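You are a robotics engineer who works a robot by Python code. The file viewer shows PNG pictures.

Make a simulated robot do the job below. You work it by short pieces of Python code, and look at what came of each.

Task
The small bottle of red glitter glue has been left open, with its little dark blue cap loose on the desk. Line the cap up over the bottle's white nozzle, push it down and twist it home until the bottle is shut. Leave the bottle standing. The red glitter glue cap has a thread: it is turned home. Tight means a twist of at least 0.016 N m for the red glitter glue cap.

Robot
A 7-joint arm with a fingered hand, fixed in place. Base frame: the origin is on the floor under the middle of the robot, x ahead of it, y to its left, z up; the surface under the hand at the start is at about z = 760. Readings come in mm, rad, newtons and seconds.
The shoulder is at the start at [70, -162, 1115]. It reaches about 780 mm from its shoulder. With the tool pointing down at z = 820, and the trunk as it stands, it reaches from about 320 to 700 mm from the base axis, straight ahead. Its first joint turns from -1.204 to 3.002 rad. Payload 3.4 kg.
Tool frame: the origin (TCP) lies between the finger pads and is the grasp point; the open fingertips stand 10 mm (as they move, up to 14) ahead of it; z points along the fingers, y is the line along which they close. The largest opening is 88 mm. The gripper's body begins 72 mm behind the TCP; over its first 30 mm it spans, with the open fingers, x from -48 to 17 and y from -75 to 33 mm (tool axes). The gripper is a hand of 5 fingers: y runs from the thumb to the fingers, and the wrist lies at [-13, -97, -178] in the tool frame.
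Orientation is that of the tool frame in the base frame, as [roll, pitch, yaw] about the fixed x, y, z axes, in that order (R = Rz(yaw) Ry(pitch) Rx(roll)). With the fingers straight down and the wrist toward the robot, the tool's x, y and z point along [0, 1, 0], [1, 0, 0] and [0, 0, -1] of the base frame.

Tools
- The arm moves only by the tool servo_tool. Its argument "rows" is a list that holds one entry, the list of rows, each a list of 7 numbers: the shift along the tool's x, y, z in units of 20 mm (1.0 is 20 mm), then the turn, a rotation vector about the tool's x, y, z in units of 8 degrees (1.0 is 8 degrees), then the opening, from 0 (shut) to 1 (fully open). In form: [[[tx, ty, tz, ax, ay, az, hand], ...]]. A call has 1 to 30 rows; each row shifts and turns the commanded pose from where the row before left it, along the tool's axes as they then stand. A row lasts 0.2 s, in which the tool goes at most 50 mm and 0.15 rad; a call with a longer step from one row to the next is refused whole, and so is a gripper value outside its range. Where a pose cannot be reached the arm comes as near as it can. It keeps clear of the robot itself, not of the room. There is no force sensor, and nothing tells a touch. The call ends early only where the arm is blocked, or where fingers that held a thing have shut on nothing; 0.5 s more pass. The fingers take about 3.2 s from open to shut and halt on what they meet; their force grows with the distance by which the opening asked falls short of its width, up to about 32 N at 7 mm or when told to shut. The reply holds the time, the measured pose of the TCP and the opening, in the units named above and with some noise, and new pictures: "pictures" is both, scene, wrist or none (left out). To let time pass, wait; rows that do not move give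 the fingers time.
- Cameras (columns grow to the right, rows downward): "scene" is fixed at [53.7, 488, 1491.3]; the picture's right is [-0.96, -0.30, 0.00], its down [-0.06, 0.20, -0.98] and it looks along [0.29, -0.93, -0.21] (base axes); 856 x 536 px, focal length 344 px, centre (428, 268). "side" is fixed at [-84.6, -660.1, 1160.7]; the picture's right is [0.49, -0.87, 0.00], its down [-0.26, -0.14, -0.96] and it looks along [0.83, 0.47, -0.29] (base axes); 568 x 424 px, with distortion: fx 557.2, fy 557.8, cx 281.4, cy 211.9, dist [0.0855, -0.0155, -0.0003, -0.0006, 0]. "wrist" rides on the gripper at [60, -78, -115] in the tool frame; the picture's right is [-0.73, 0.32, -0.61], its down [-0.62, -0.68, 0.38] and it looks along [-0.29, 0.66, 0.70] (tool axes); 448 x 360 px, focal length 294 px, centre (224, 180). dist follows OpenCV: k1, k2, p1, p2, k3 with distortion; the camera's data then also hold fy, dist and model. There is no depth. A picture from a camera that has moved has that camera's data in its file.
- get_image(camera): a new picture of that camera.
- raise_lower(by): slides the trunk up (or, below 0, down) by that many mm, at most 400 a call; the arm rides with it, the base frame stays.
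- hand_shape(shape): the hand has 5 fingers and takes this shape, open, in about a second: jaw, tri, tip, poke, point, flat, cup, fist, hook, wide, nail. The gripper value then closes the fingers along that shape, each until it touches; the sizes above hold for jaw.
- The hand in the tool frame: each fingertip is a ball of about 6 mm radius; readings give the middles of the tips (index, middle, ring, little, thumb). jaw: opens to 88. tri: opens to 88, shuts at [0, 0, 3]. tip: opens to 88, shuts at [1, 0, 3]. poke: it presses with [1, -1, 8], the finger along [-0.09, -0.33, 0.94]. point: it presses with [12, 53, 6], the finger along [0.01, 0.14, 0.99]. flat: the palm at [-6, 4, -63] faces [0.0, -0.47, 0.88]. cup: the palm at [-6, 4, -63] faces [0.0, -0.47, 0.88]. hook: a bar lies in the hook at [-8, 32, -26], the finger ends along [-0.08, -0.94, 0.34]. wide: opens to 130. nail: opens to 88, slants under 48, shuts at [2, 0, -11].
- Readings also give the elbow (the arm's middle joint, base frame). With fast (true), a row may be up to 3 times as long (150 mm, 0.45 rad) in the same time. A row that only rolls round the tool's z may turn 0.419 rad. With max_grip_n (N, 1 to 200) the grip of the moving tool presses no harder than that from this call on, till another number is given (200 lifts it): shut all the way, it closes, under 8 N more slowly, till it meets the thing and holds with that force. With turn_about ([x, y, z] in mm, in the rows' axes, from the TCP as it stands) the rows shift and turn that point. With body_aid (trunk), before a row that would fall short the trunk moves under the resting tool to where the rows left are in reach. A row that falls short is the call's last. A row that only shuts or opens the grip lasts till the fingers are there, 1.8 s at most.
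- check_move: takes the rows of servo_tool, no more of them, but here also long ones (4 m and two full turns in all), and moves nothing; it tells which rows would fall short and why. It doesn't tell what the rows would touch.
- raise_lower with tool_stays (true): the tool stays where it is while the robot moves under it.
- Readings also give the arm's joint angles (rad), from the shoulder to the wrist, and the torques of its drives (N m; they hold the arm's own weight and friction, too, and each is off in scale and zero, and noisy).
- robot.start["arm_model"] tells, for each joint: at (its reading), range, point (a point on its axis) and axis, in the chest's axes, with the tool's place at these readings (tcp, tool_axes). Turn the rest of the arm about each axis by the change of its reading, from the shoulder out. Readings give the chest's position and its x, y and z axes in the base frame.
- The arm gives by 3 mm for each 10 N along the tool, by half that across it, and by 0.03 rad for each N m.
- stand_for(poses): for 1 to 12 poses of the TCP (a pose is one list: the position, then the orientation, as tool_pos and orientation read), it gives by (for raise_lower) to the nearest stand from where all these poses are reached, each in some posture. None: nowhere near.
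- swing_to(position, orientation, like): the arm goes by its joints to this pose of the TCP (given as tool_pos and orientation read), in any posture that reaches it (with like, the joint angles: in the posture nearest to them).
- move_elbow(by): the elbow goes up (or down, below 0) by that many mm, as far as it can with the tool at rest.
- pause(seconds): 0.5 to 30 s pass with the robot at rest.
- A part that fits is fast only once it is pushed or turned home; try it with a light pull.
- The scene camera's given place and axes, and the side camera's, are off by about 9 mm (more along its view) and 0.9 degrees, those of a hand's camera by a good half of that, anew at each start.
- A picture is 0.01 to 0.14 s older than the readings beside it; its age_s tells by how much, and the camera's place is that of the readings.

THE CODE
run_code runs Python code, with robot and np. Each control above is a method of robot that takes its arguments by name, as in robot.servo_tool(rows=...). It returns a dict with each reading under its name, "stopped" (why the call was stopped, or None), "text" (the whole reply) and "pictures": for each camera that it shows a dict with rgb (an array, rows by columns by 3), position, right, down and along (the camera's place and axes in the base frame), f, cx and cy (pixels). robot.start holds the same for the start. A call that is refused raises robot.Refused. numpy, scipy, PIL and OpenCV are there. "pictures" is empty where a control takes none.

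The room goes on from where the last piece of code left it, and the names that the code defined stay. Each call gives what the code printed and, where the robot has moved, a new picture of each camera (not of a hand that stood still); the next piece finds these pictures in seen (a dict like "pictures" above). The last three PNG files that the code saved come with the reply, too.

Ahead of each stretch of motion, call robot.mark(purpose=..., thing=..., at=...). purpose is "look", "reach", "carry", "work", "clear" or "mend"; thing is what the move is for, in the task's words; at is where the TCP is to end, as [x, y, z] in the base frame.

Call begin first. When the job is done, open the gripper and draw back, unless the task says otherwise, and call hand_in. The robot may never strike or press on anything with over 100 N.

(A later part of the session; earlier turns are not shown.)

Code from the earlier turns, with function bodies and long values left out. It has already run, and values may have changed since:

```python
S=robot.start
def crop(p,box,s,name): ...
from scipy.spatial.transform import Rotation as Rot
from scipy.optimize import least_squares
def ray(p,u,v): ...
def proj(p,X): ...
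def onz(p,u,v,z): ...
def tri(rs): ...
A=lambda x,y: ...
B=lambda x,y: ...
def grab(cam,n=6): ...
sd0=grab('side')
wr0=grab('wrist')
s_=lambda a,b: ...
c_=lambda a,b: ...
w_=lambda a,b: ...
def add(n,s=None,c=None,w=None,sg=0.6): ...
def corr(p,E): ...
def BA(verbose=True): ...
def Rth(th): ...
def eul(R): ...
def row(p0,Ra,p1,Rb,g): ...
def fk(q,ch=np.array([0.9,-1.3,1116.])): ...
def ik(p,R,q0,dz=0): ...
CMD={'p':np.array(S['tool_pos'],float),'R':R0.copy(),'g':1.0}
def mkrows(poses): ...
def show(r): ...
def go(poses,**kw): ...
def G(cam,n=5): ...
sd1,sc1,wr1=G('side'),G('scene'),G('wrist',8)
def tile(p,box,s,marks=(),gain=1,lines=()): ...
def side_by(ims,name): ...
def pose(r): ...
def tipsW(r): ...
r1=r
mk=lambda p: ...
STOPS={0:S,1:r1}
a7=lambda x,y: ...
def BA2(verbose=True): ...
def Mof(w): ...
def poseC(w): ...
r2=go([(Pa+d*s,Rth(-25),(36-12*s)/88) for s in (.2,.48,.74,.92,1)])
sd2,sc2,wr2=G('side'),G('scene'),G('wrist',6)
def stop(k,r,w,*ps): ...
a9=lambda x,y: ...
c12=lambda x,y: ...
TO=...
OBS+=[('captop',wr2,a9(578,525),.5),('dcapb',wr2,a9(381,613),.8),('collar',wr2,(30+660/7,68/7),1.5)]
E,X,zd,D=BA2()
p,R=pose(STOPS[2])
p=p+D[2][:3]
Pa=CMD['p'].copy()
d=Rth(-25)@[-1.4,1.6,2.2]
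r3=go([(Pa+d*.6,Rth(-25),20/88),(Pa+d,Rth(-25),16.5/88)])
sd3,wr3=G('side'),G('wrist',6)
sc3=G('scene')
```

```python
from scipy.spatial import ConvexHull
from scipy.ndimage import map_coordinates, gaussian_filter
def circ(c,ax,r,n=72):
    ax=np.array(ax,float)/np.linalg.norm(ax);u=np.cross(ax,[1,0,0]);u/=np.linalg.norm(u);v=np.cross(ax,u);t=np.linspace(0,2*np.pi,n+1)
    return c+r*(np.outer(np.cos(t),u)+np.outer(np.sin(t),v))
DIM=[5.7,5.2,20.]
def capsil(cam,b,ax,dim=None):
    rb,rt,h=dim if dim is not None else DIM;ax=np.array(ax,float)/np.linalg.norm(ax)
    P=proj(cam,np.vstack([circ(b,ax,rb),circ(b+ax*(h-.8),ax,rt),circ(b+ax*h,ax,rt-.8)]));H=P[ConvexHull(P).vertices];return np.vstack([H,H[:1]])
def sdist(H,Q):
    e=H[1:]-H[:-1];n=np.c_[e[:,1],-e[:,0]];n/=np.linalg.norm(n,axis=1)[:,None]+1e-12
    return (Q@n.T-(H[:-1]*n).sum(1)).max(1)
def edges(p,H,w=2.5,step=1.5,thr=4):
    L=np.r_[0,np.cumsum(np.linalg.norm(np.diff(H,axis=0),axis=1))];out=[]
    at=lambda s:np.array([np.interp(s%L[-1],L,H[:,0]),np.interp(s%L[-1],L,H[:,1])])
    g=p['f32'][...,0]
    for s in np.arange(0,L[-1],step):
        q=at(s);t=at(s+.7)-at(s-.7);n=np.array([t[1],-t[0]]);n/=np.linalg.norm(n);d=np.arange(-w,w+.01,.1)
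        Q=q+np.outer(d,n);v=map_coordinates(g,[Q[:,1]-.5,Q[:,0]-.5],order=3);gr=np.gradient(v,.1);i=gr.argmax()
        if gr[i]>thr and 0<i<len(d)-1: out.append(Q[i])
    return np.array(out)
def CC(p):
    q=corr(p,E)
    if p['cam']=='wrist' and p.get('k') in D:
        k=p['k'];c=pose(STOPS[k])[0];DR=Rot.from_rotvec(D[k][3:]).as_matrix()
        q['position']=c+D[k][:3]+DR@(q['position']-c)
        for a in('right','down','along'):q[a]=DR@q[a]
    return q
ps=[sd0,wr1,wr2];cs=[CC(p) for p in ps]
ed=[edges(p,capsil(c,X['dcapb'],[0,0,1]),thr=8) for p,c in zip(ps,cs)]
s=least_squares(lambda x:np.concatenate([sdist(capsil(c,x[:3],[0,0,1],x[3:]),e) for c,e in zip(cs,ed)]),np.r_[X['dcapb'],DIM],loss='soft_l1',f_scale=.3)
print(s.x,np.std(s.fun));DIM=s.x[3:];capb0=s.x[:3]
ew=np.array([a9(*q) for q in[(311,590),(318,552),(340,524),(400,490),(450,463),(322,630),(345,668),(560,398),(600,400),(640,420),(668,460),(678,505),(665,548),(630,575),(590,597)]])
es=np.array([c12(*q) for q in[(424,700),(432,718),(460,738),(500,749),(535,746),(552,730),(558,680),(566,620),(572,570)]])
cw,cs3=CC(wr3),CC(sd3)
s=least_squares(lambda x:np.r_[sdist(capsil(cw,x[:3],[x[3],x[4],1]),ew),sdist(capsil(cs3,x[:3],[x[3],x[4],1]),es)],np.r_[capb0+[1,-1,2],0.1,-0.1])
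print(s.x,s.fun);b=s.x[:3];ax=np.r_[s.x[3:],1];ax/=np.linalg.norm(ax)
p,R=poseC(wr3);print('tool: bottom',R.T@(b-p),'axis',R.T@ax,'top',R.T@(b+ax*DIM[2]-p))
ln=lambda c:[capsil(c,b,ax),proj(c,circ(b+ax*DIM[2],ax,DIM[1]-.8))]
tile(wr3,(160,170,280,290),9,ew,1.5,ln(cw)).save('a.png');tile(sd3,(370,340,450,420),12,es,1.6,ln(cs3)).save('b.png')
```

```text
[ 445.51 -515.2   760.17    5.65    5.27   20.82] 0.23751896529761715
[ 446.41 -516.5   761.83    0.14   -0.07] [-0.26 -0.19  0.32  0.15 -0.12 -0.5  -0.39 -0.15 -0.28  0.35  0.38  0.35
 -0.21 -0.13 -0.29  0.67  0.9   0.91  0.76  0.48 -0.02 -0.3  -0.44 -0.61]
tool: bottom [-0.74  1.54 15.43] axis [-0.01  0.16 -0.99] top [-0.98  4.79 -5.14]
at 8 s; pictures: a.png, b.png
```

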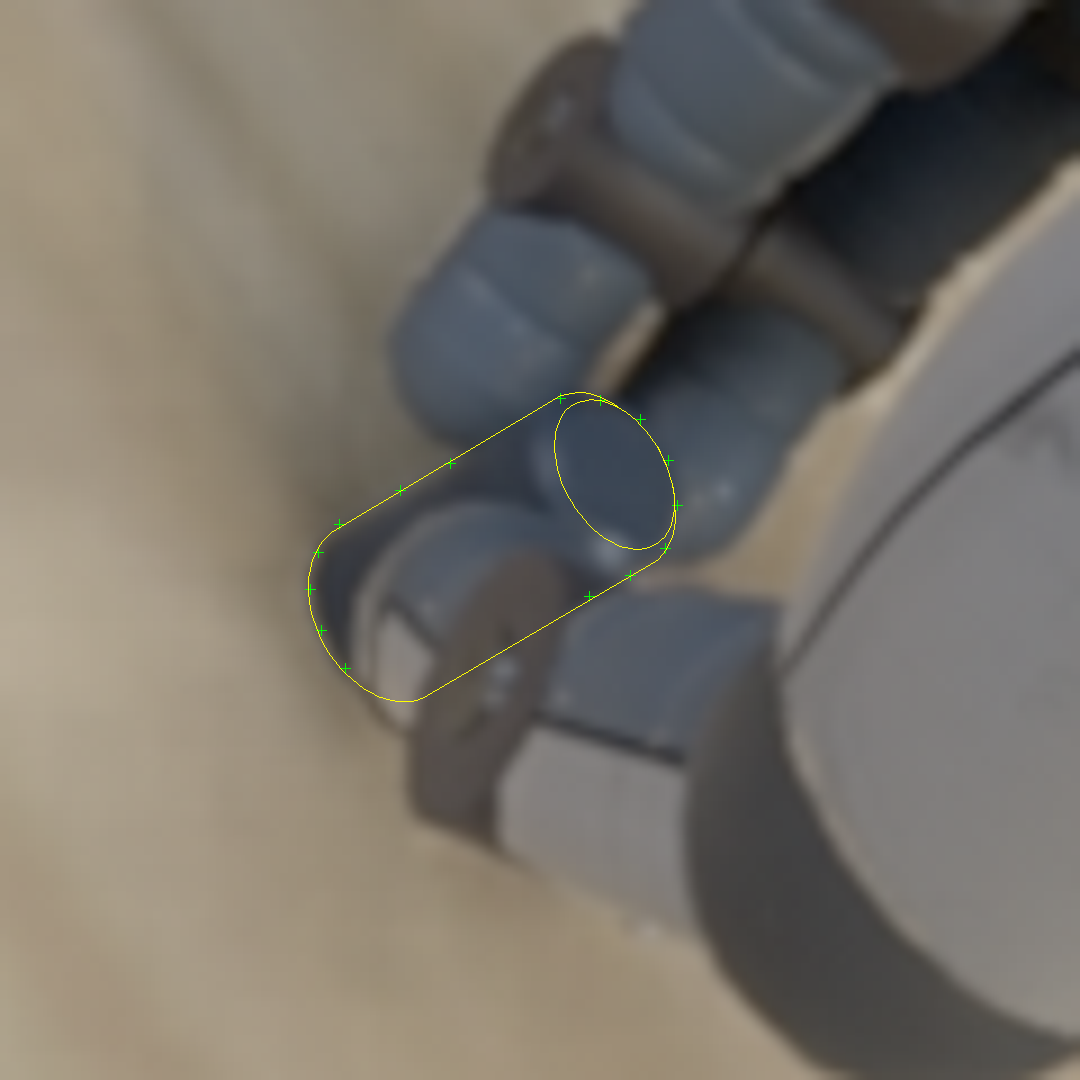

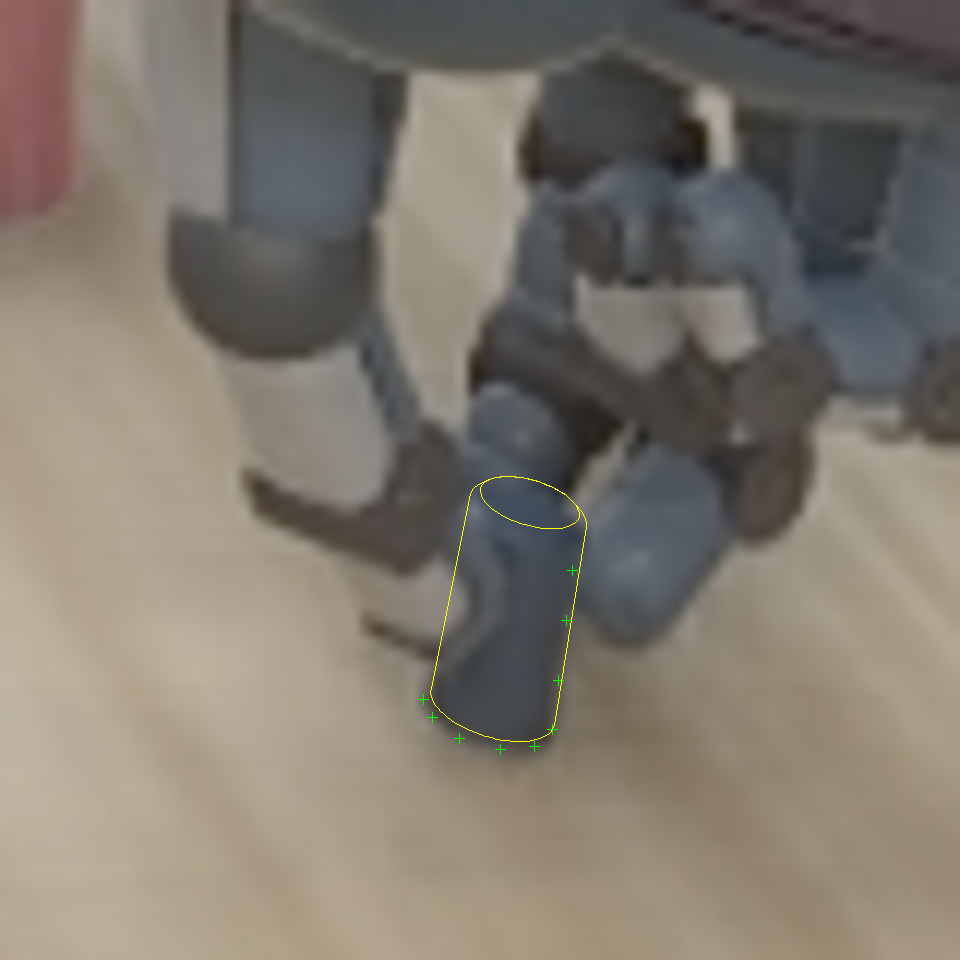

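```python
r4=go([(CMD['p'],CMD['R'],0.0)],max_grip_n=10)
print(r4['text'])
sd4,wr4=G('side'),G('wrist',6)
pts=tipsW(r4)
tile(wr4,(160,170,280,290),9,mk(wr4),1.5,ln(CC(wr4))).save('a.png');tile(sd4,(370,340,450,420),12,mk(sd4),1.6,ln(cs3)).save('b.png')
```

```text
t 8.5 pos [444.8, -516.0, 777.3] cmd [ 444.13 -516.31  774.4 ] th -24.9 z [-0.12 -0.32] w 11.7 stop None
   q [1.632, 1.443, -2.22, 1.51, -2.175, 0.487, -2.154] tau [6.37, -0.11, 3.88, -0.99, -0.11, -0.16, -0.04] chest [-0.3, -2.0, 1113.1]
   tips [[7.2, 9.7, 3.4], [-7.4, 11.1, 2.6], [-21.3, -6.0, -52.9], [-30.0, -6.2, -57.8], [0.2, -6.3, 1.2]]
time: 8.5
tool_pos: [444.8, -516.0, 777.3]
orientation: [-3.142, 0.006, 1.136]
gripper_width: 11.7
shape: tri
fingertips: [[7.2, 9.7, 3.4], [-7.4, 11.1, 2.6], [-21.3, -6.0, -52.9], [-30.0, -6.2, -57.8], [0.2, -6.3, 1.2]]
joint angles: [1.632, 1.443, -2.22, 1.51, -2.175, 0.487, -2.154]
joint torques: [6.37, -0.11, 3.88, -0.99, -0.11, -0.16, -0.04]
elbow: [134.7, -461.6, 1100.5]
joints allow a turn about the tool's z of: [1.92, 0.0]
trunk travel left (down, up): [-601.0, 339.0]
chest position: [-0.3, -2.0, 1113.1]
chest axes: [[1.0, 0.0, 0.0], [0.0, 1.0, 0.0025], [0.0, -0.0025, 1.0]]
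wrist pos sd [0. 0. 0.]
at 9 s; pictures: scene, wrist, side, a.png, b.png
```

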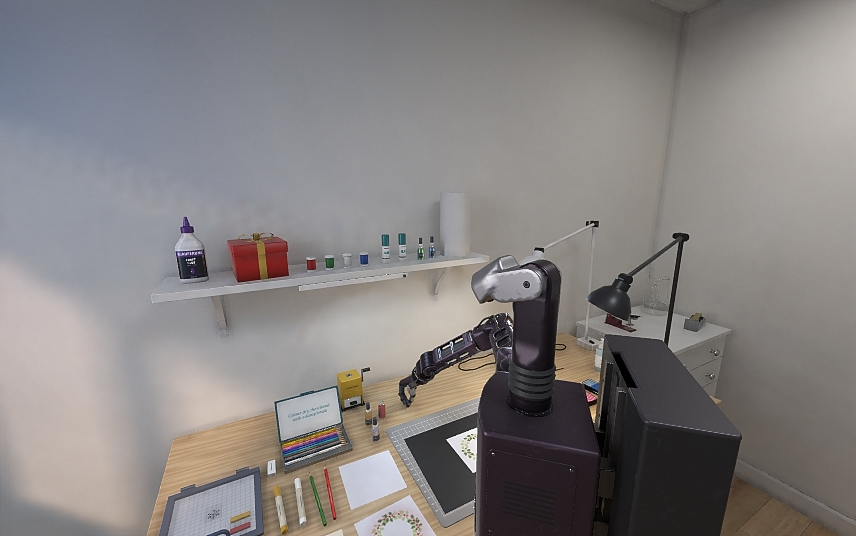

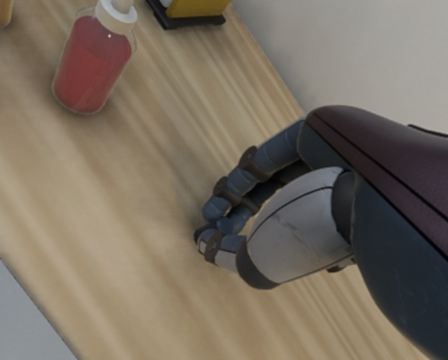

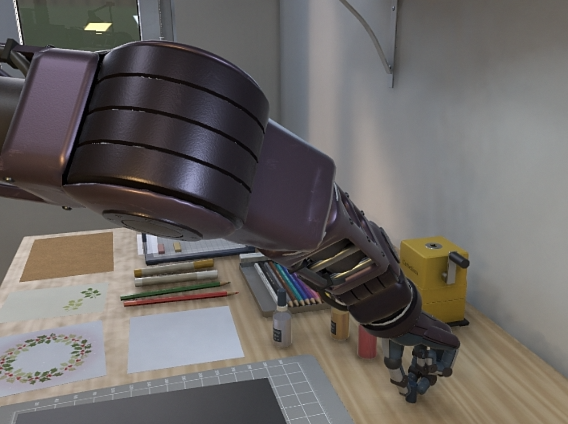

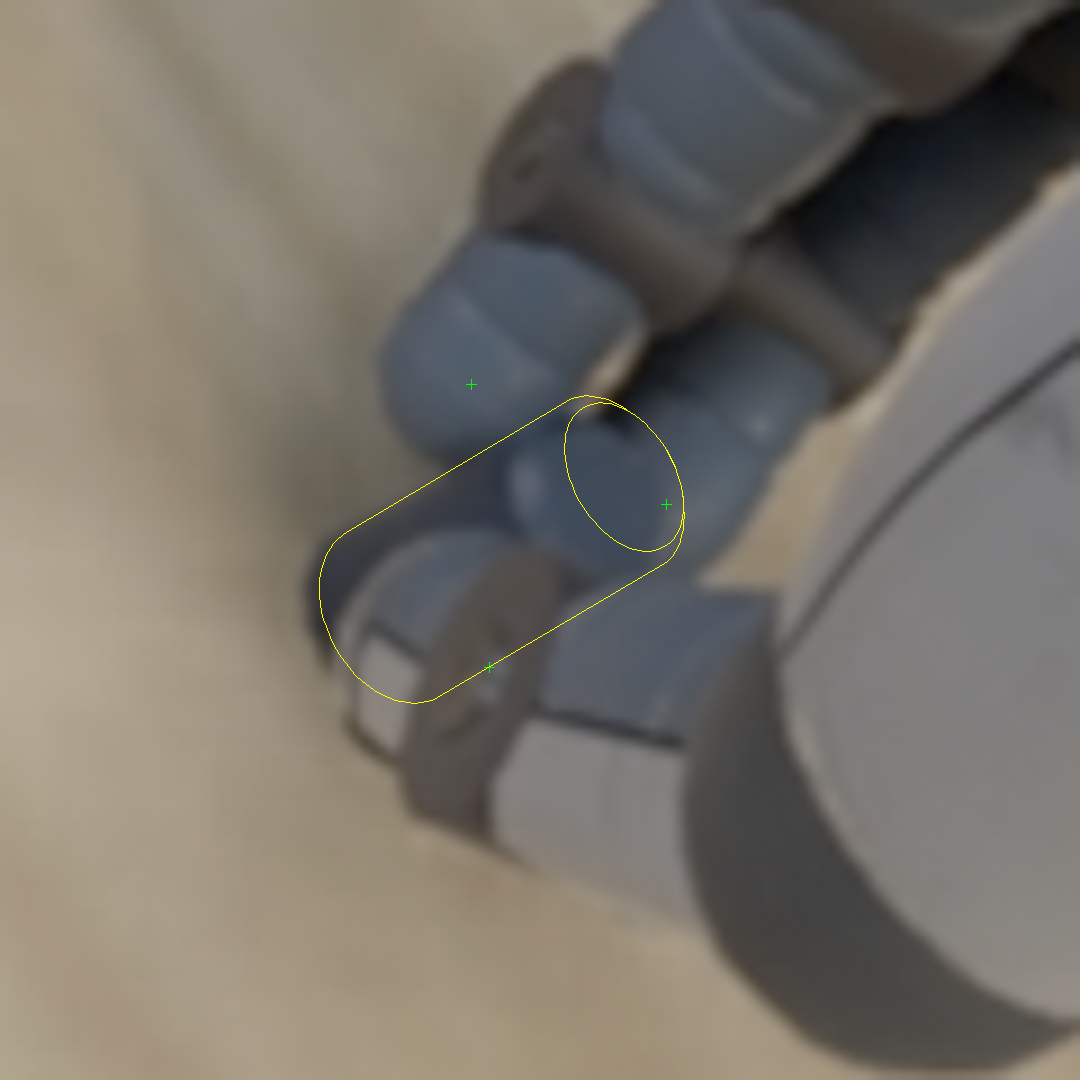

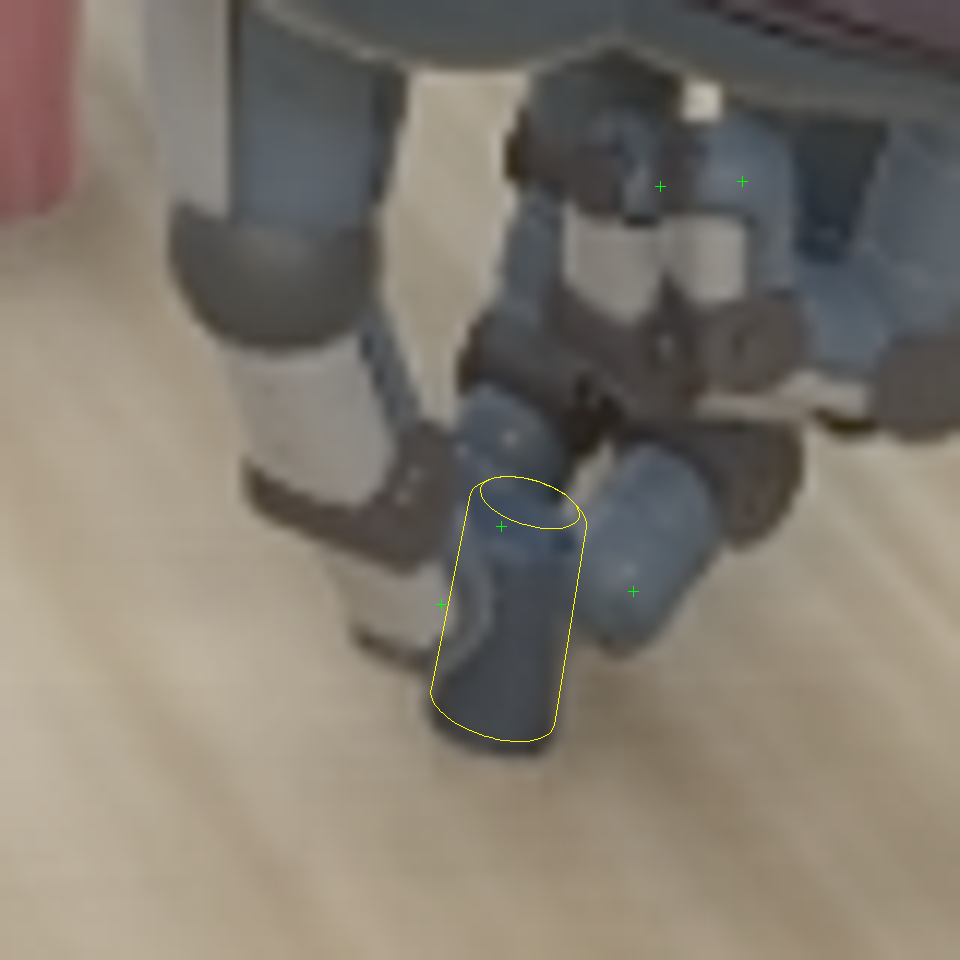

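```python
Pa=CMD['p'].copy()
NZ=X['nozzle'].copy()
Pb=NZ-Rth(-10)@[-0.7,1.5,0];Pb[2]=NZ[2]+16.5+9
robot.mark(purpose='carry',thing='dark blue cap',at=[float(Pb[0]),float(Pb[1]),834.])
poses=[]
for s,z in [(0,781),(0.01,795),(0.05,815),(0.15,837),(0.32,854),(0.52,863),(0.72,866),(0.87,865),(0.96,862),(1,Pb[2])]:
    q=Pa+(Pb-Pa)*s;q[2]=z;poses.append((q,Rth(-25+15*s),0.))
c=robot.check_move(rows=[mkrows(poses)])['text'];print(c)
if c.startswith('every row'):
    r5=go(poses);print(r5['text'])
    sd5,wr5,sc5=G('side'),G('wrist',6),G('scene')
    print(poseC(wr5)[0])
    pts=tipsW(r5)+[X['nozzle'],X['collar']]
    tile(wr5,(90,180,260,320),7,mk(wr5),1.3).save('a.png');tile(sd5,(325,260,415,365),10,mk(sd5),1.4).save('b.png');tile(sc5,(360,370,405,425),16,mk(sc5),1.2).save('c.png')
```

```text
every row is in reach
fingertips at the last pose, as now bent (base frame): [[516.0, -433.0, 857.0], [516.0, -447.0, 858.0], [497.0, -458.0, 913.0], [495.0, -467.0, 918.0], [500.0, -436.0, 859.0]]
t 11.0 pos [508.4, -438.8, 859.0] cmd [ 506.64 -439.44  858.6 ] th -10.0 z [-0.3  -0.18] w 10.4 stop None
   q [1.747, 1.358, -2.046, 1.595, -1.916, 0.7, -2.527] tau [8.05, -1.23, 5.28, -0.42, -0.16, -0.44, -0.01] chest [0.0, -2.0, 1113.1]
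   tips [[7.2, 9.7, 3.4], [-7.4, 11.1, 2.6], [-20.5, -4.1, -53.7], [-30.2, -5.0, -58.4], [0.2, -6.3, 1.2]]
time: 11.0
tool_pos: [508.4, -438.8, 859.0]
orientation: [-3.137, 0.004, 1.397]
gripper_width: 10.4
shape: tri
fingertips: [[7.2, 9.7, 3.4], [-7.4, 11.1, 2.6], [-20.5, -4.1, -53.7], [-30.2, -5.0, -58.4], [0.2, -6.3, 1.2]]
joint angles: [1.747, 1.358, -2.046, 1.595, -1.916, 0.7, -2.527]
joint torques: [8.05, -1.23, 5.28, -0.42, -0.16, -0.44, -0.01]
elbow: [163.5, -457.7, 1115.9]
joints allow a turn about the tool's z of: [1.745, -0.175]
trunk travel left (down, up): [-601.0, 339.0]
chest position: [0.0, -2.0, 1113.1]
chest axes: [[1.0, 0.0, -0.0004], [0.0, 1.0, 0.0025], [0.0004, -0.0025, 1.0]]
wrist pos sd [0. 0. 0.]
[ 507.04 -436.31  859.09]
at 11 s; pictures: scene, wrist, side, a.png, b.png, c.png
```

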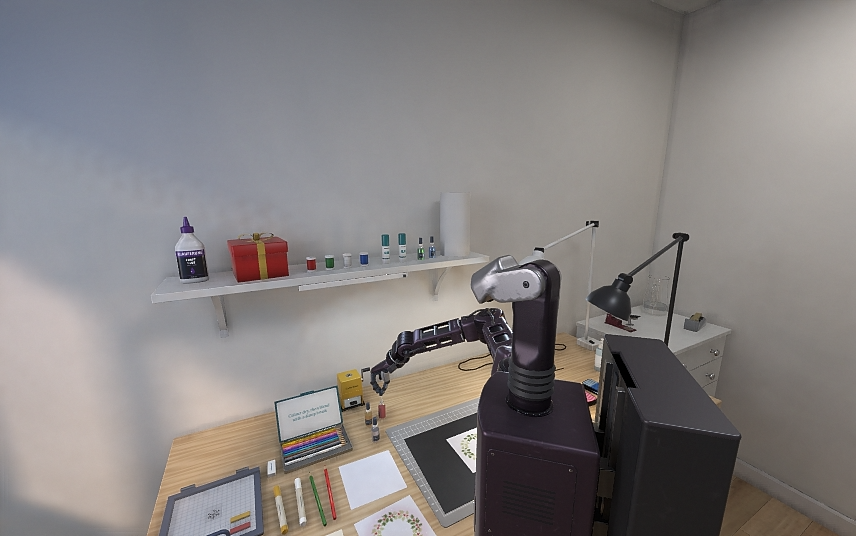

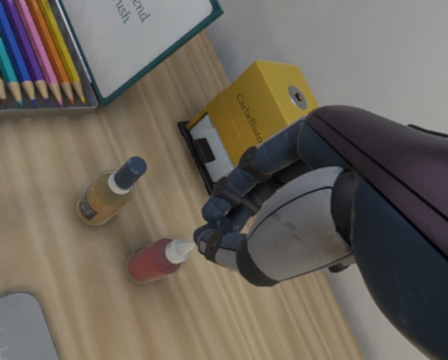

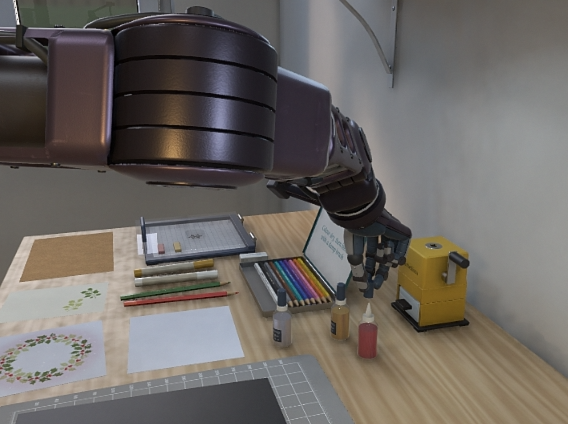

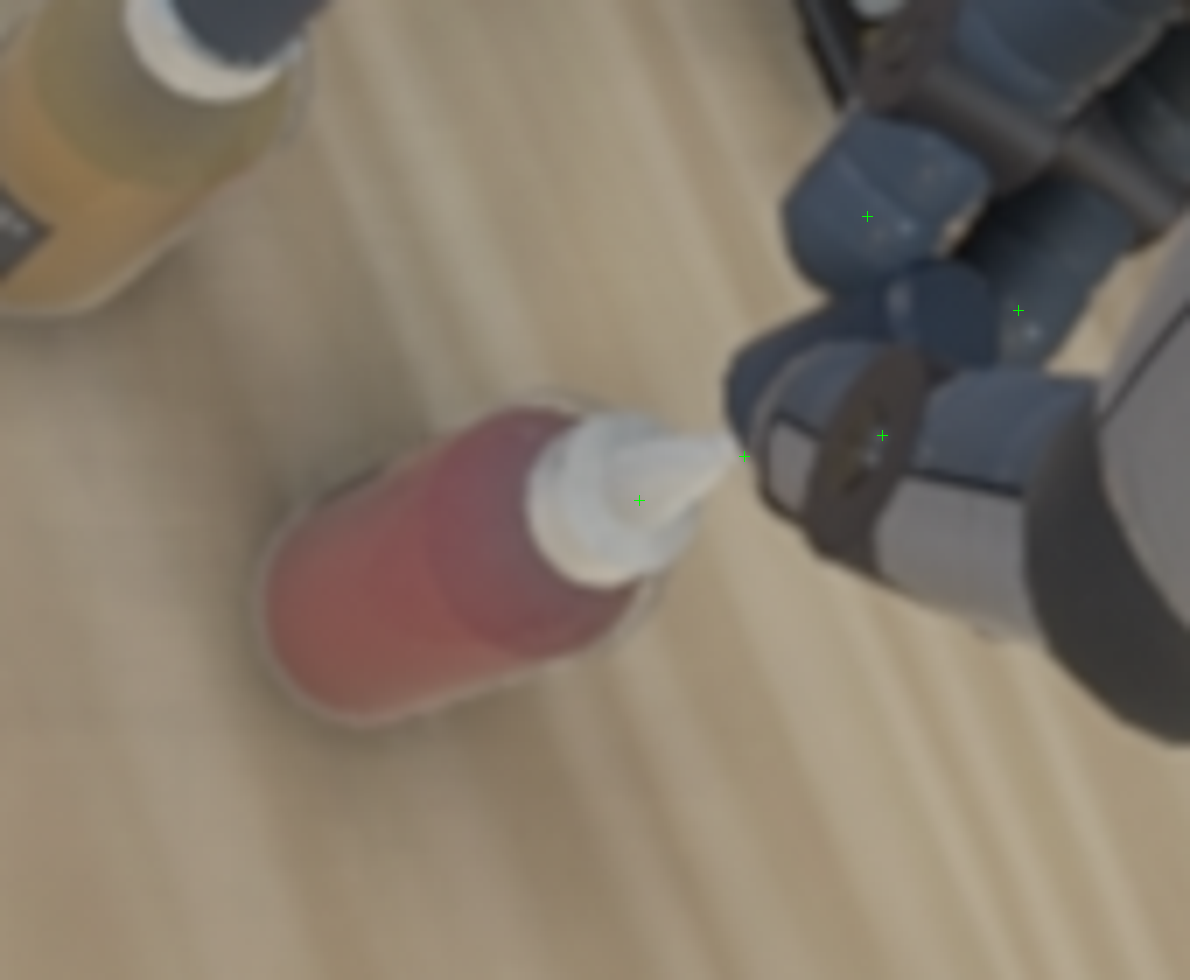

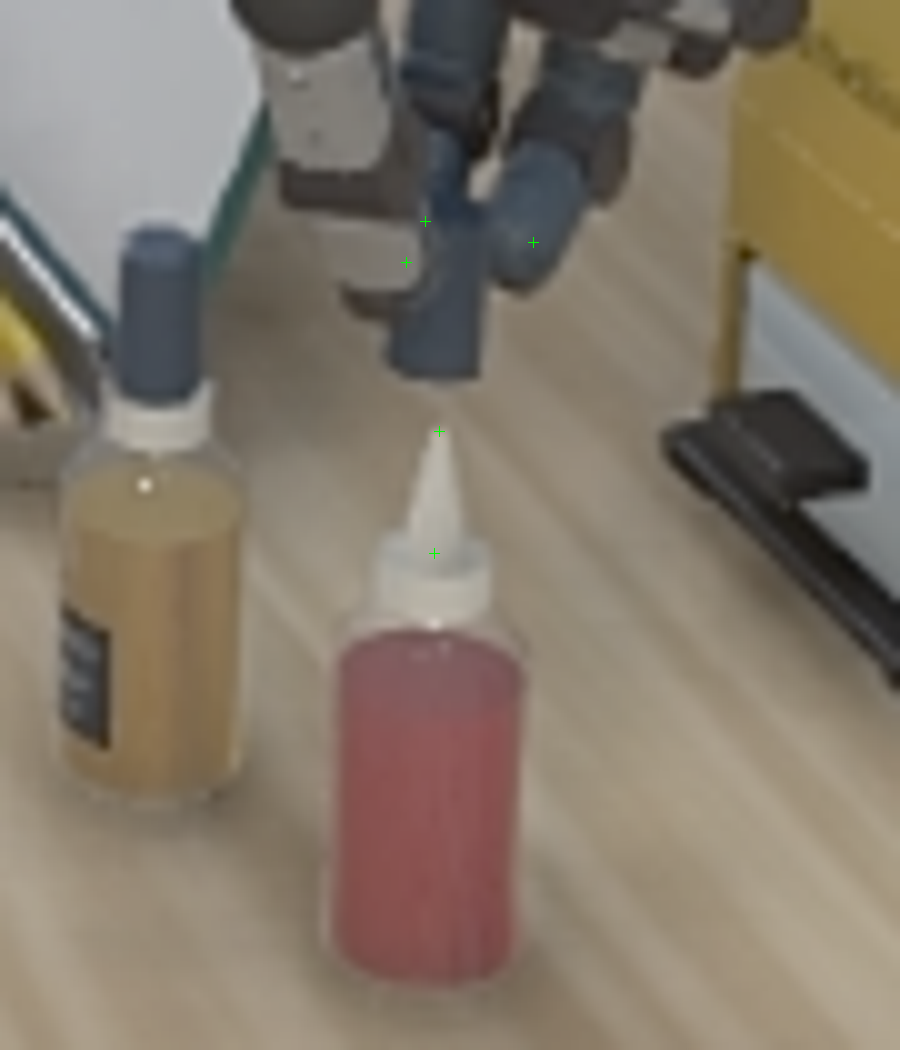

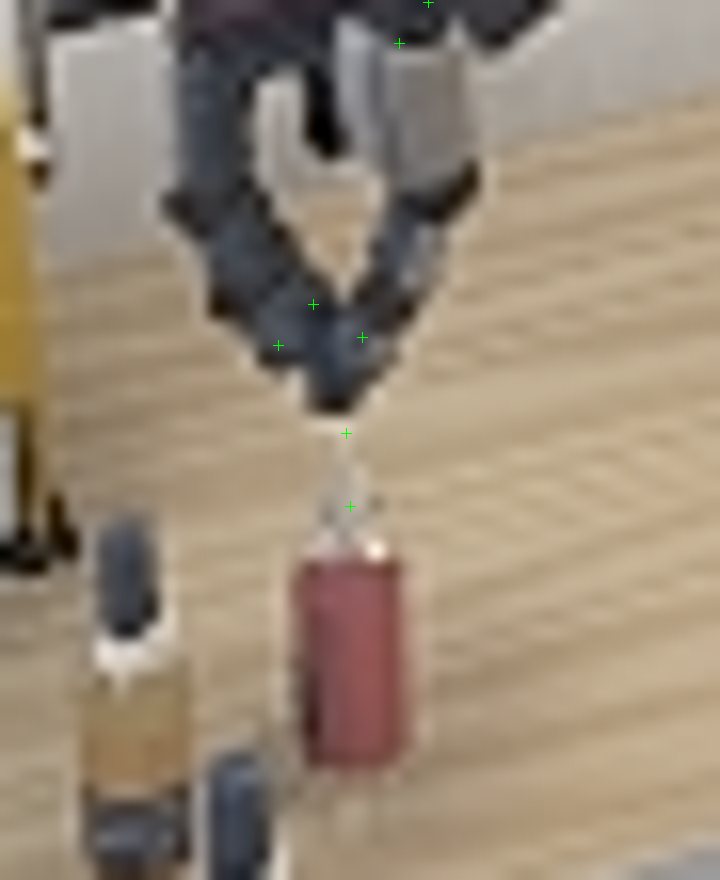

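```python
import inspect
stop(5,r5,wr5,sd5,sc5)
def tile2(p,box,s,lo_,hi_,marks=(),lines=()):
    q=dict(p);q['f32']=(p['f32']-lo_)/(hi_-lo_)*255;return tile(q,box,s,marks,1,lines)
tile2(wr5,(185,205,245,260),18,10,110).save('a.png')
side_by([tile2(wr5,(155,230,205,275),16,90,190),tile(wr5,(105,150,155,200),16)],'b.png')
side_by([tile2(sd5,(355,275,385,305),24,20,140),tile(wr5,(280,80,315,115),12),tile(wr5,(205,0,240,35),12)],'c.png')
```

```text
at 11 s; pictures: a.png, b.png, c.png
```

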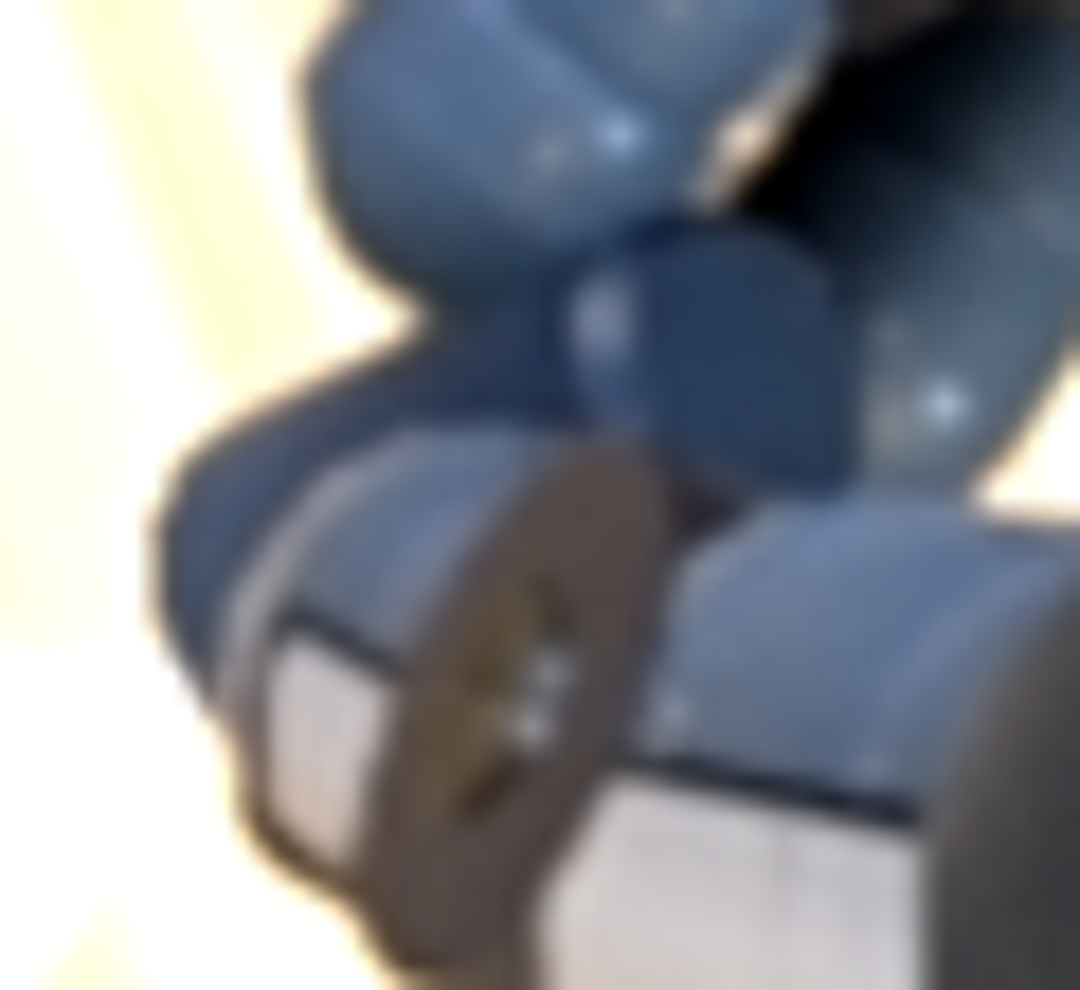

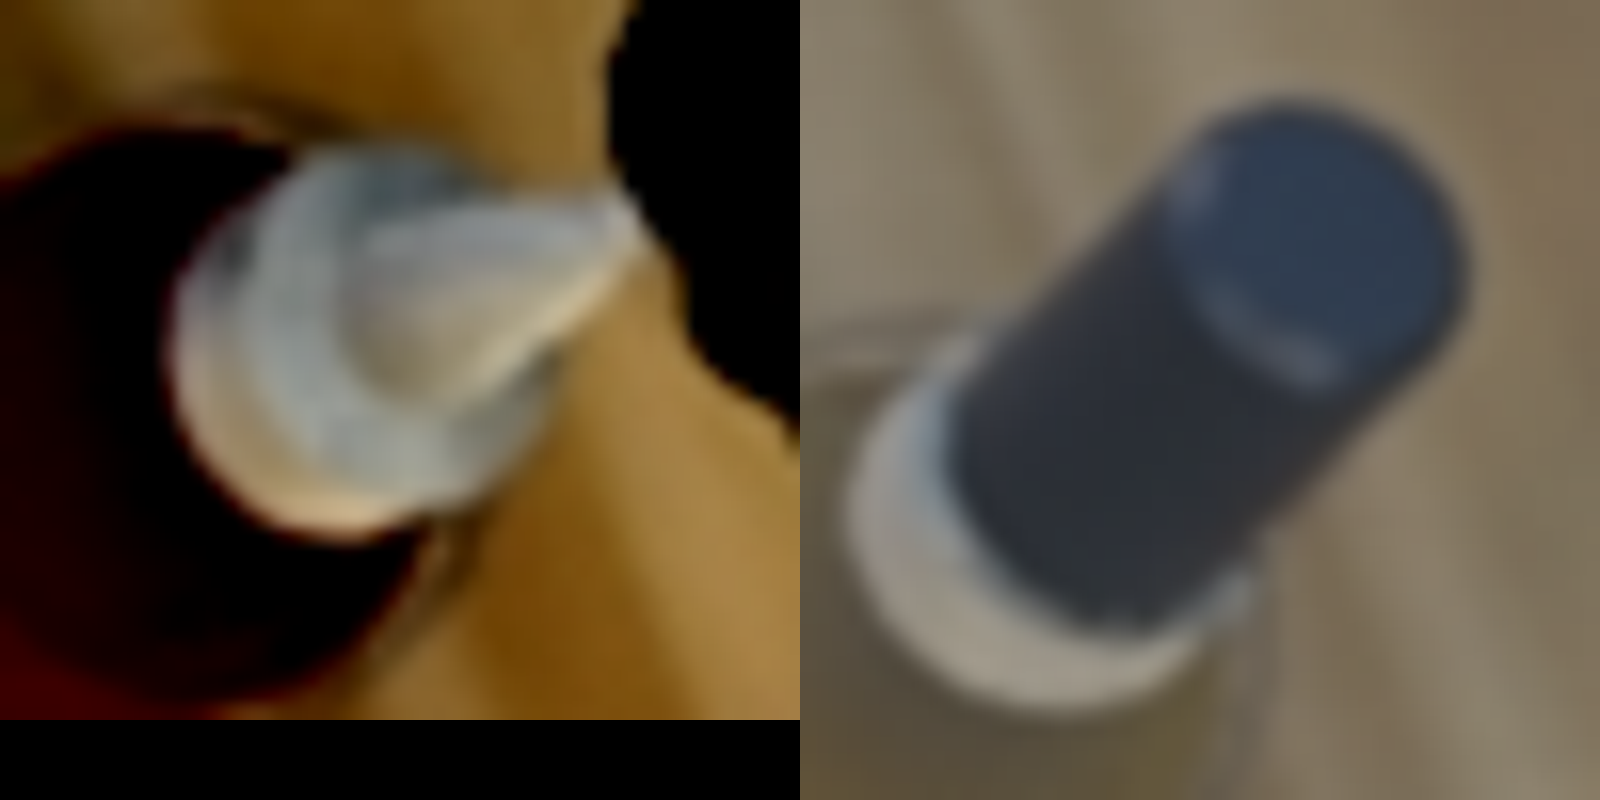

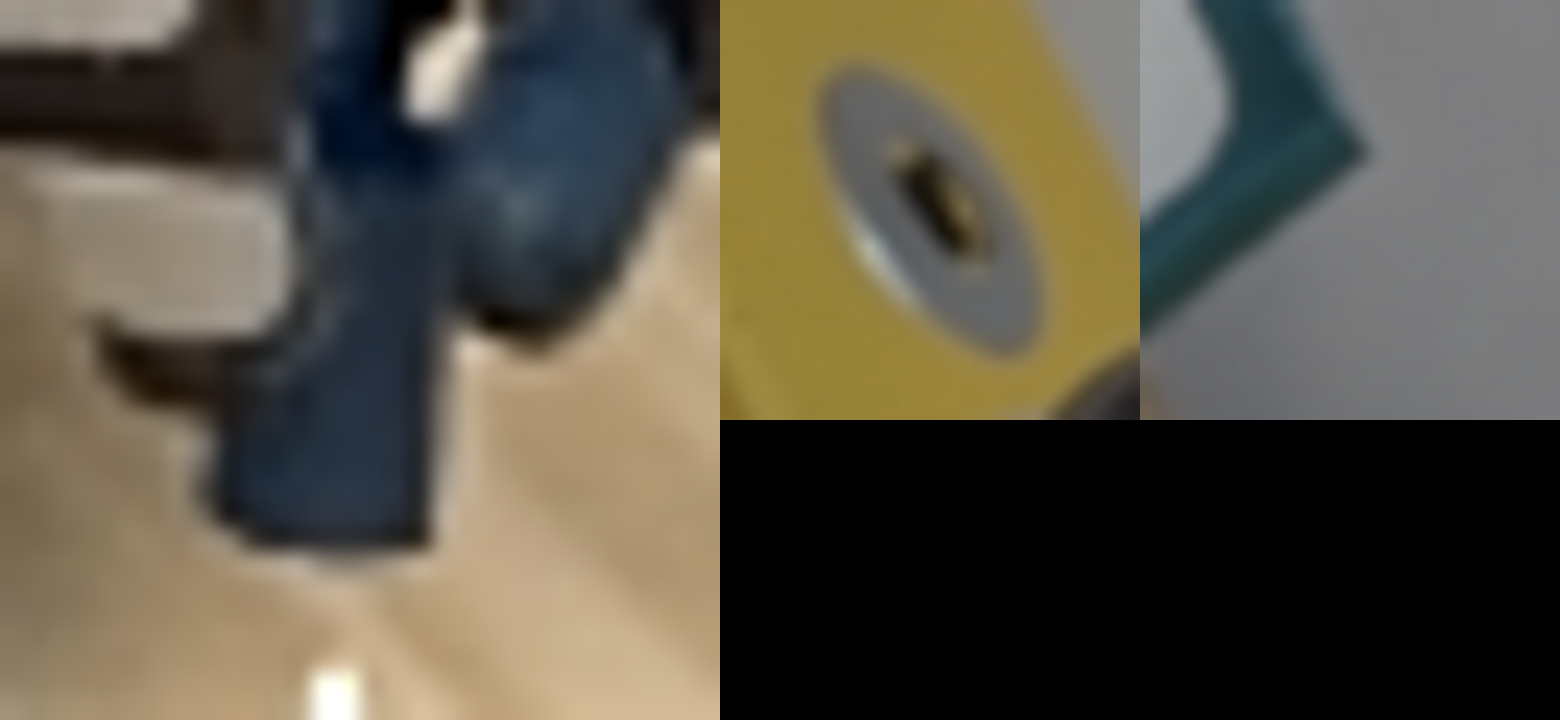

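```python
BA2.__code__=BA2.__code__.replace(co_consts=tuple((.8,.8,.8,.003,.003,.003) if c==(.4,.4,.4,.002,.002,.002) else c for c in BA2.__code__.co_consts))
OBS+=[('nozzle',wr5,(155+632/16,230+218/16),.8),('collar',wr5,(155+403/16,230+320/16),.6),('gold',wr5,(105+522/16,150+242/16),.6),('sharp',wr5,(280+215/12,80+208/12),.8),('lid2',wr5,(205+228/12,150/12),1)]
TO+=[(5,0,wr5,(185+480/18,205+110/18),.8),(5,1,sd5,(325+524/10,260+250/10),.6)]
E,X,zd,D=BA2()
def fitcap(items,b0,a0=(0,0)):
    cs=[CC(p) for p,_,_ in items]
    s=least_squares(lambda x:np.concatenate([sdist(capsil(c,x[:3],[x[3],x[4],1]),e)*w for c,(p,e,w) in zip(cs,items)]),np.r_[b0,a0],loss='soft_l1',f_scale=.3)
    ax=np.r_[s.x[3:],1];print('rms',np.std(s.fun));return s.x[:3],ax/np.linalg.norm(ax)
a18=lambda x,y:(185+x/18,205+y/18)
ew=np.array([a18(*q) for q in[(400,345),(300,390),(220,435),(170,490),(152,550),(160,620),(200,700),(650,220),(710,218),(780,235),(830,285),(860,360),(862,440)]])
es=np.array([(355+x/24,275+y/24) for x,y in[(208,430),(200,490),(235,535),(290,555),(350,560),(410,550),(432,510),(438,430),(448,360)]])
b,ax=fitcap([(wr5,ew,1),(sd5,es,1)],X['nozzle']+[0,0,9])
p,R=poseC(wr5);p=p+D[5][:3]
print('b',b,'ax',ax*57.3,'rel nozzle',b-X['nozzle'],'tcp',p);print('tool: bottom',R.T@(b-p),'axis',R.T@ax*57.3,'top',R.T@(b+ax*DIM[2]-p))
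tile2(wr5,(185,205,245,260),16,10,130,ew,ln(CC(wr5))).save('a.png')
side_by([tile2(sd5,(355,275,385,305),24,20,140,es,ln(CC(sd5))),tile(sc5,(370,382,394,412),24,[proj(CC(sc5),X['nozzle'])],1,ln(CC(sc5)))],'b.png')
```

```text
[[-2.95  6.64 -2.88 -0.72 -0.56  0.3 ]
 [-0.38 -2.08  5.92 -0.43 -0.17  0.41]
 [ 1.41  1.94  0.72 -0.15  0.3   0.3 ]] desk 760.1728869092813 0.7568868601115823
captop [ 445.48 -514.82  780.12] [0.65 0.63 0.73]
collar [ 508.6  -439.84  816.1 ] [0.73 0.57 0.79]
dcapb [ 445.48 -514.83  760.  ] [0.66 0.63 0.74]
gold [ 532.66 -391.3   837.41] [0.98 0.63 0.98]
nozzle [ 508.6  -439.84  832.81] [0.73 0.57 0.77]
silver [ 479.76 -331.03  837.37] [1.58 1.09 1.1 ]
0 [-0.14  0.44 -0.46  0.02  0.03 -0.06]
1 [ 0.25 -0.53  0.62 -0.03 -0.06 -0.01]
2 [-0.25  0.82 -0.01 -0.01 -0.    0.01]
5 [ 0.22 -0.7  -0.04 -0.01 -0.02  0.01]
(0, 0) [ 5.49 48.82  1.92]
(0, 1) [-8.89 49.81  3.65]
(0, 2) [-23.18  50.56  -0.16]
(0, 3) [-36.19  47.2  -15.52]
(0, 4) [ -0.06 -50.35   1.7 ]
(1, 0) [ 6.87 24.18  3.63]
(1, 1) [-7.72 24.41  3.12]
(1, 4) [ -0.7  -24.88   2.11]
(2, 0) [ 6.79 17.9   3.9 ]
(2, 1) [-7.67 18.46  3.08]
(2, 4) [ -0.09 -18.28   2.07]
(5, 0) [6.72 9.86 3.07]
(5, 1) [-7.7  11.09  2.94]
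rms 0.2948292303948731
rms 0.27212339045858774
b [ 509.   -438.5   841.64] ax [ 4.98 -2.69 57.02] rel nozzle [0.4  1.34 8.83] tcp [ 507.26 -437.01  859.05]
tool: bottom [-1.1   2.01 17.41] axis [ -1.98   5.28 -57.02] top [-1.82  3.93 -3.31]
at 11 s; pictures: a.png, b.png
```

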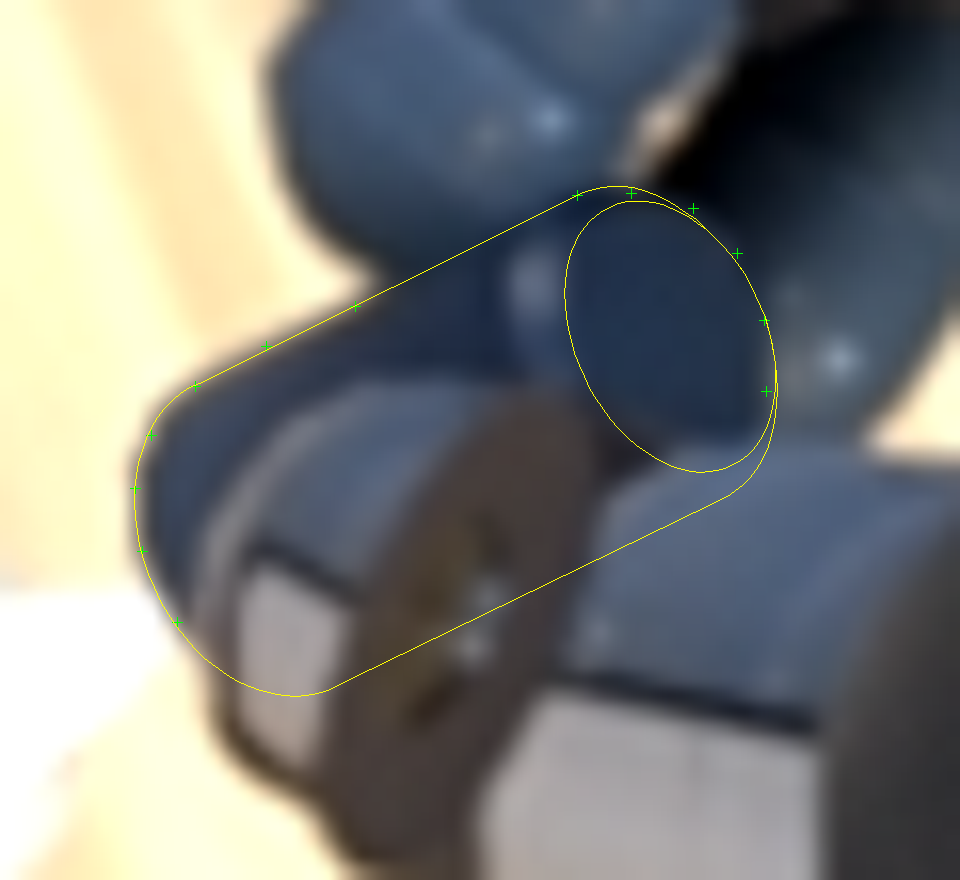

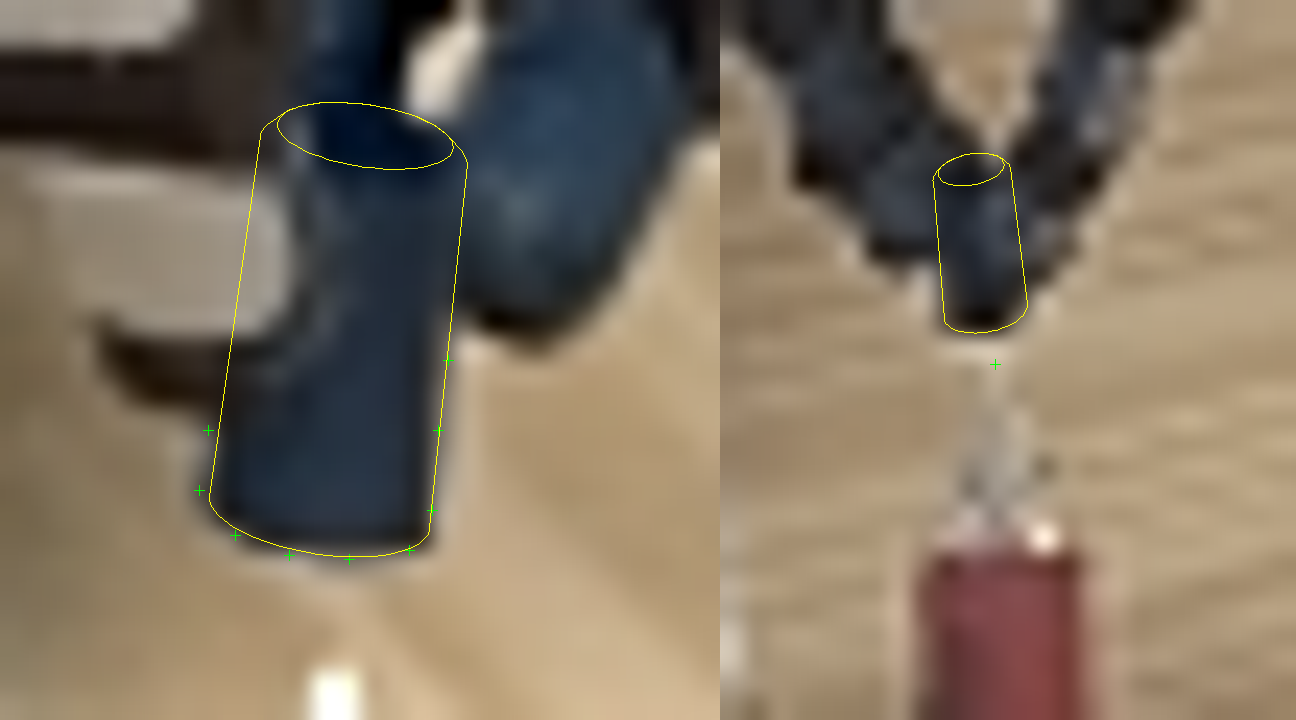

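```python
ps=[sd0,wr1,wr2];cs=[CC(p) for p in ps]
ed=[edges(p,capsil(c,X['dcapb'],[0,0,1]),thr=8) for p,c in zip(ps,cs)]
s=least_squares(lambda x:np.concatenate([sdist(capsil(c,x[:3],[0,0,1],x[3:]),e) for c,e in zip(cs,ed)]),np.r_[X['dcapb'],DIM],loss='soft_l1',f_scale=.3)
print(s.x,np.std(s.fun));DIM=s.x[3:];capb0=s.x[:3]
b2,ax2=fitcap([(wr2,ed[2],1),(sd0,ed[0],1)],capb0);print(b2,ax2*57.3)
e5=edges(wr5,capsil(CC(wr5),b,ax),thr=3);e5=e5[((e5[:,0]<208)&(e5[:,1]<243))|((e5[:,0]>229.5)&(e5[:,1]<231))]
s5=edges(sd5,capsil(CC(sd5),b,ax),w=1.5,thr=8,step=1);s5=s5[s5[:,1]>290];s5=s5[(s5[:,0]>368)|(s5[:,1]>293)]
b,ax=fitcap([(wr5,np.vstack([e5,ew[7:10]]),1),(sd5,s5,1)],b);print(b,ax*57.3,b-X['nozzle'])
side_by([tile2(wr2,(185,205,245,260),14,10,150,ed[2],[capsil(CC(wr2),capb0,[0,0,1])]),tile2(wr5,(185,205,245,260),14,10,150,e5,ln(CC(wr5))[:1])],'a.png')
```

```text
[ 445.47 -514.93  760.06    5.66    5.3    20.95] 0.2131209255864483
rms 0.21757369764587606
[ 445.47 -514.99  760.05] [-0.39  0.36 57.3 ]
rms 0.26754939079330314
[ 509.19 -438.44  841.56] [ 3.92 -2.06 57.13] [0.59 1.4  8.74]
at 11 s; pictures: a.png
```

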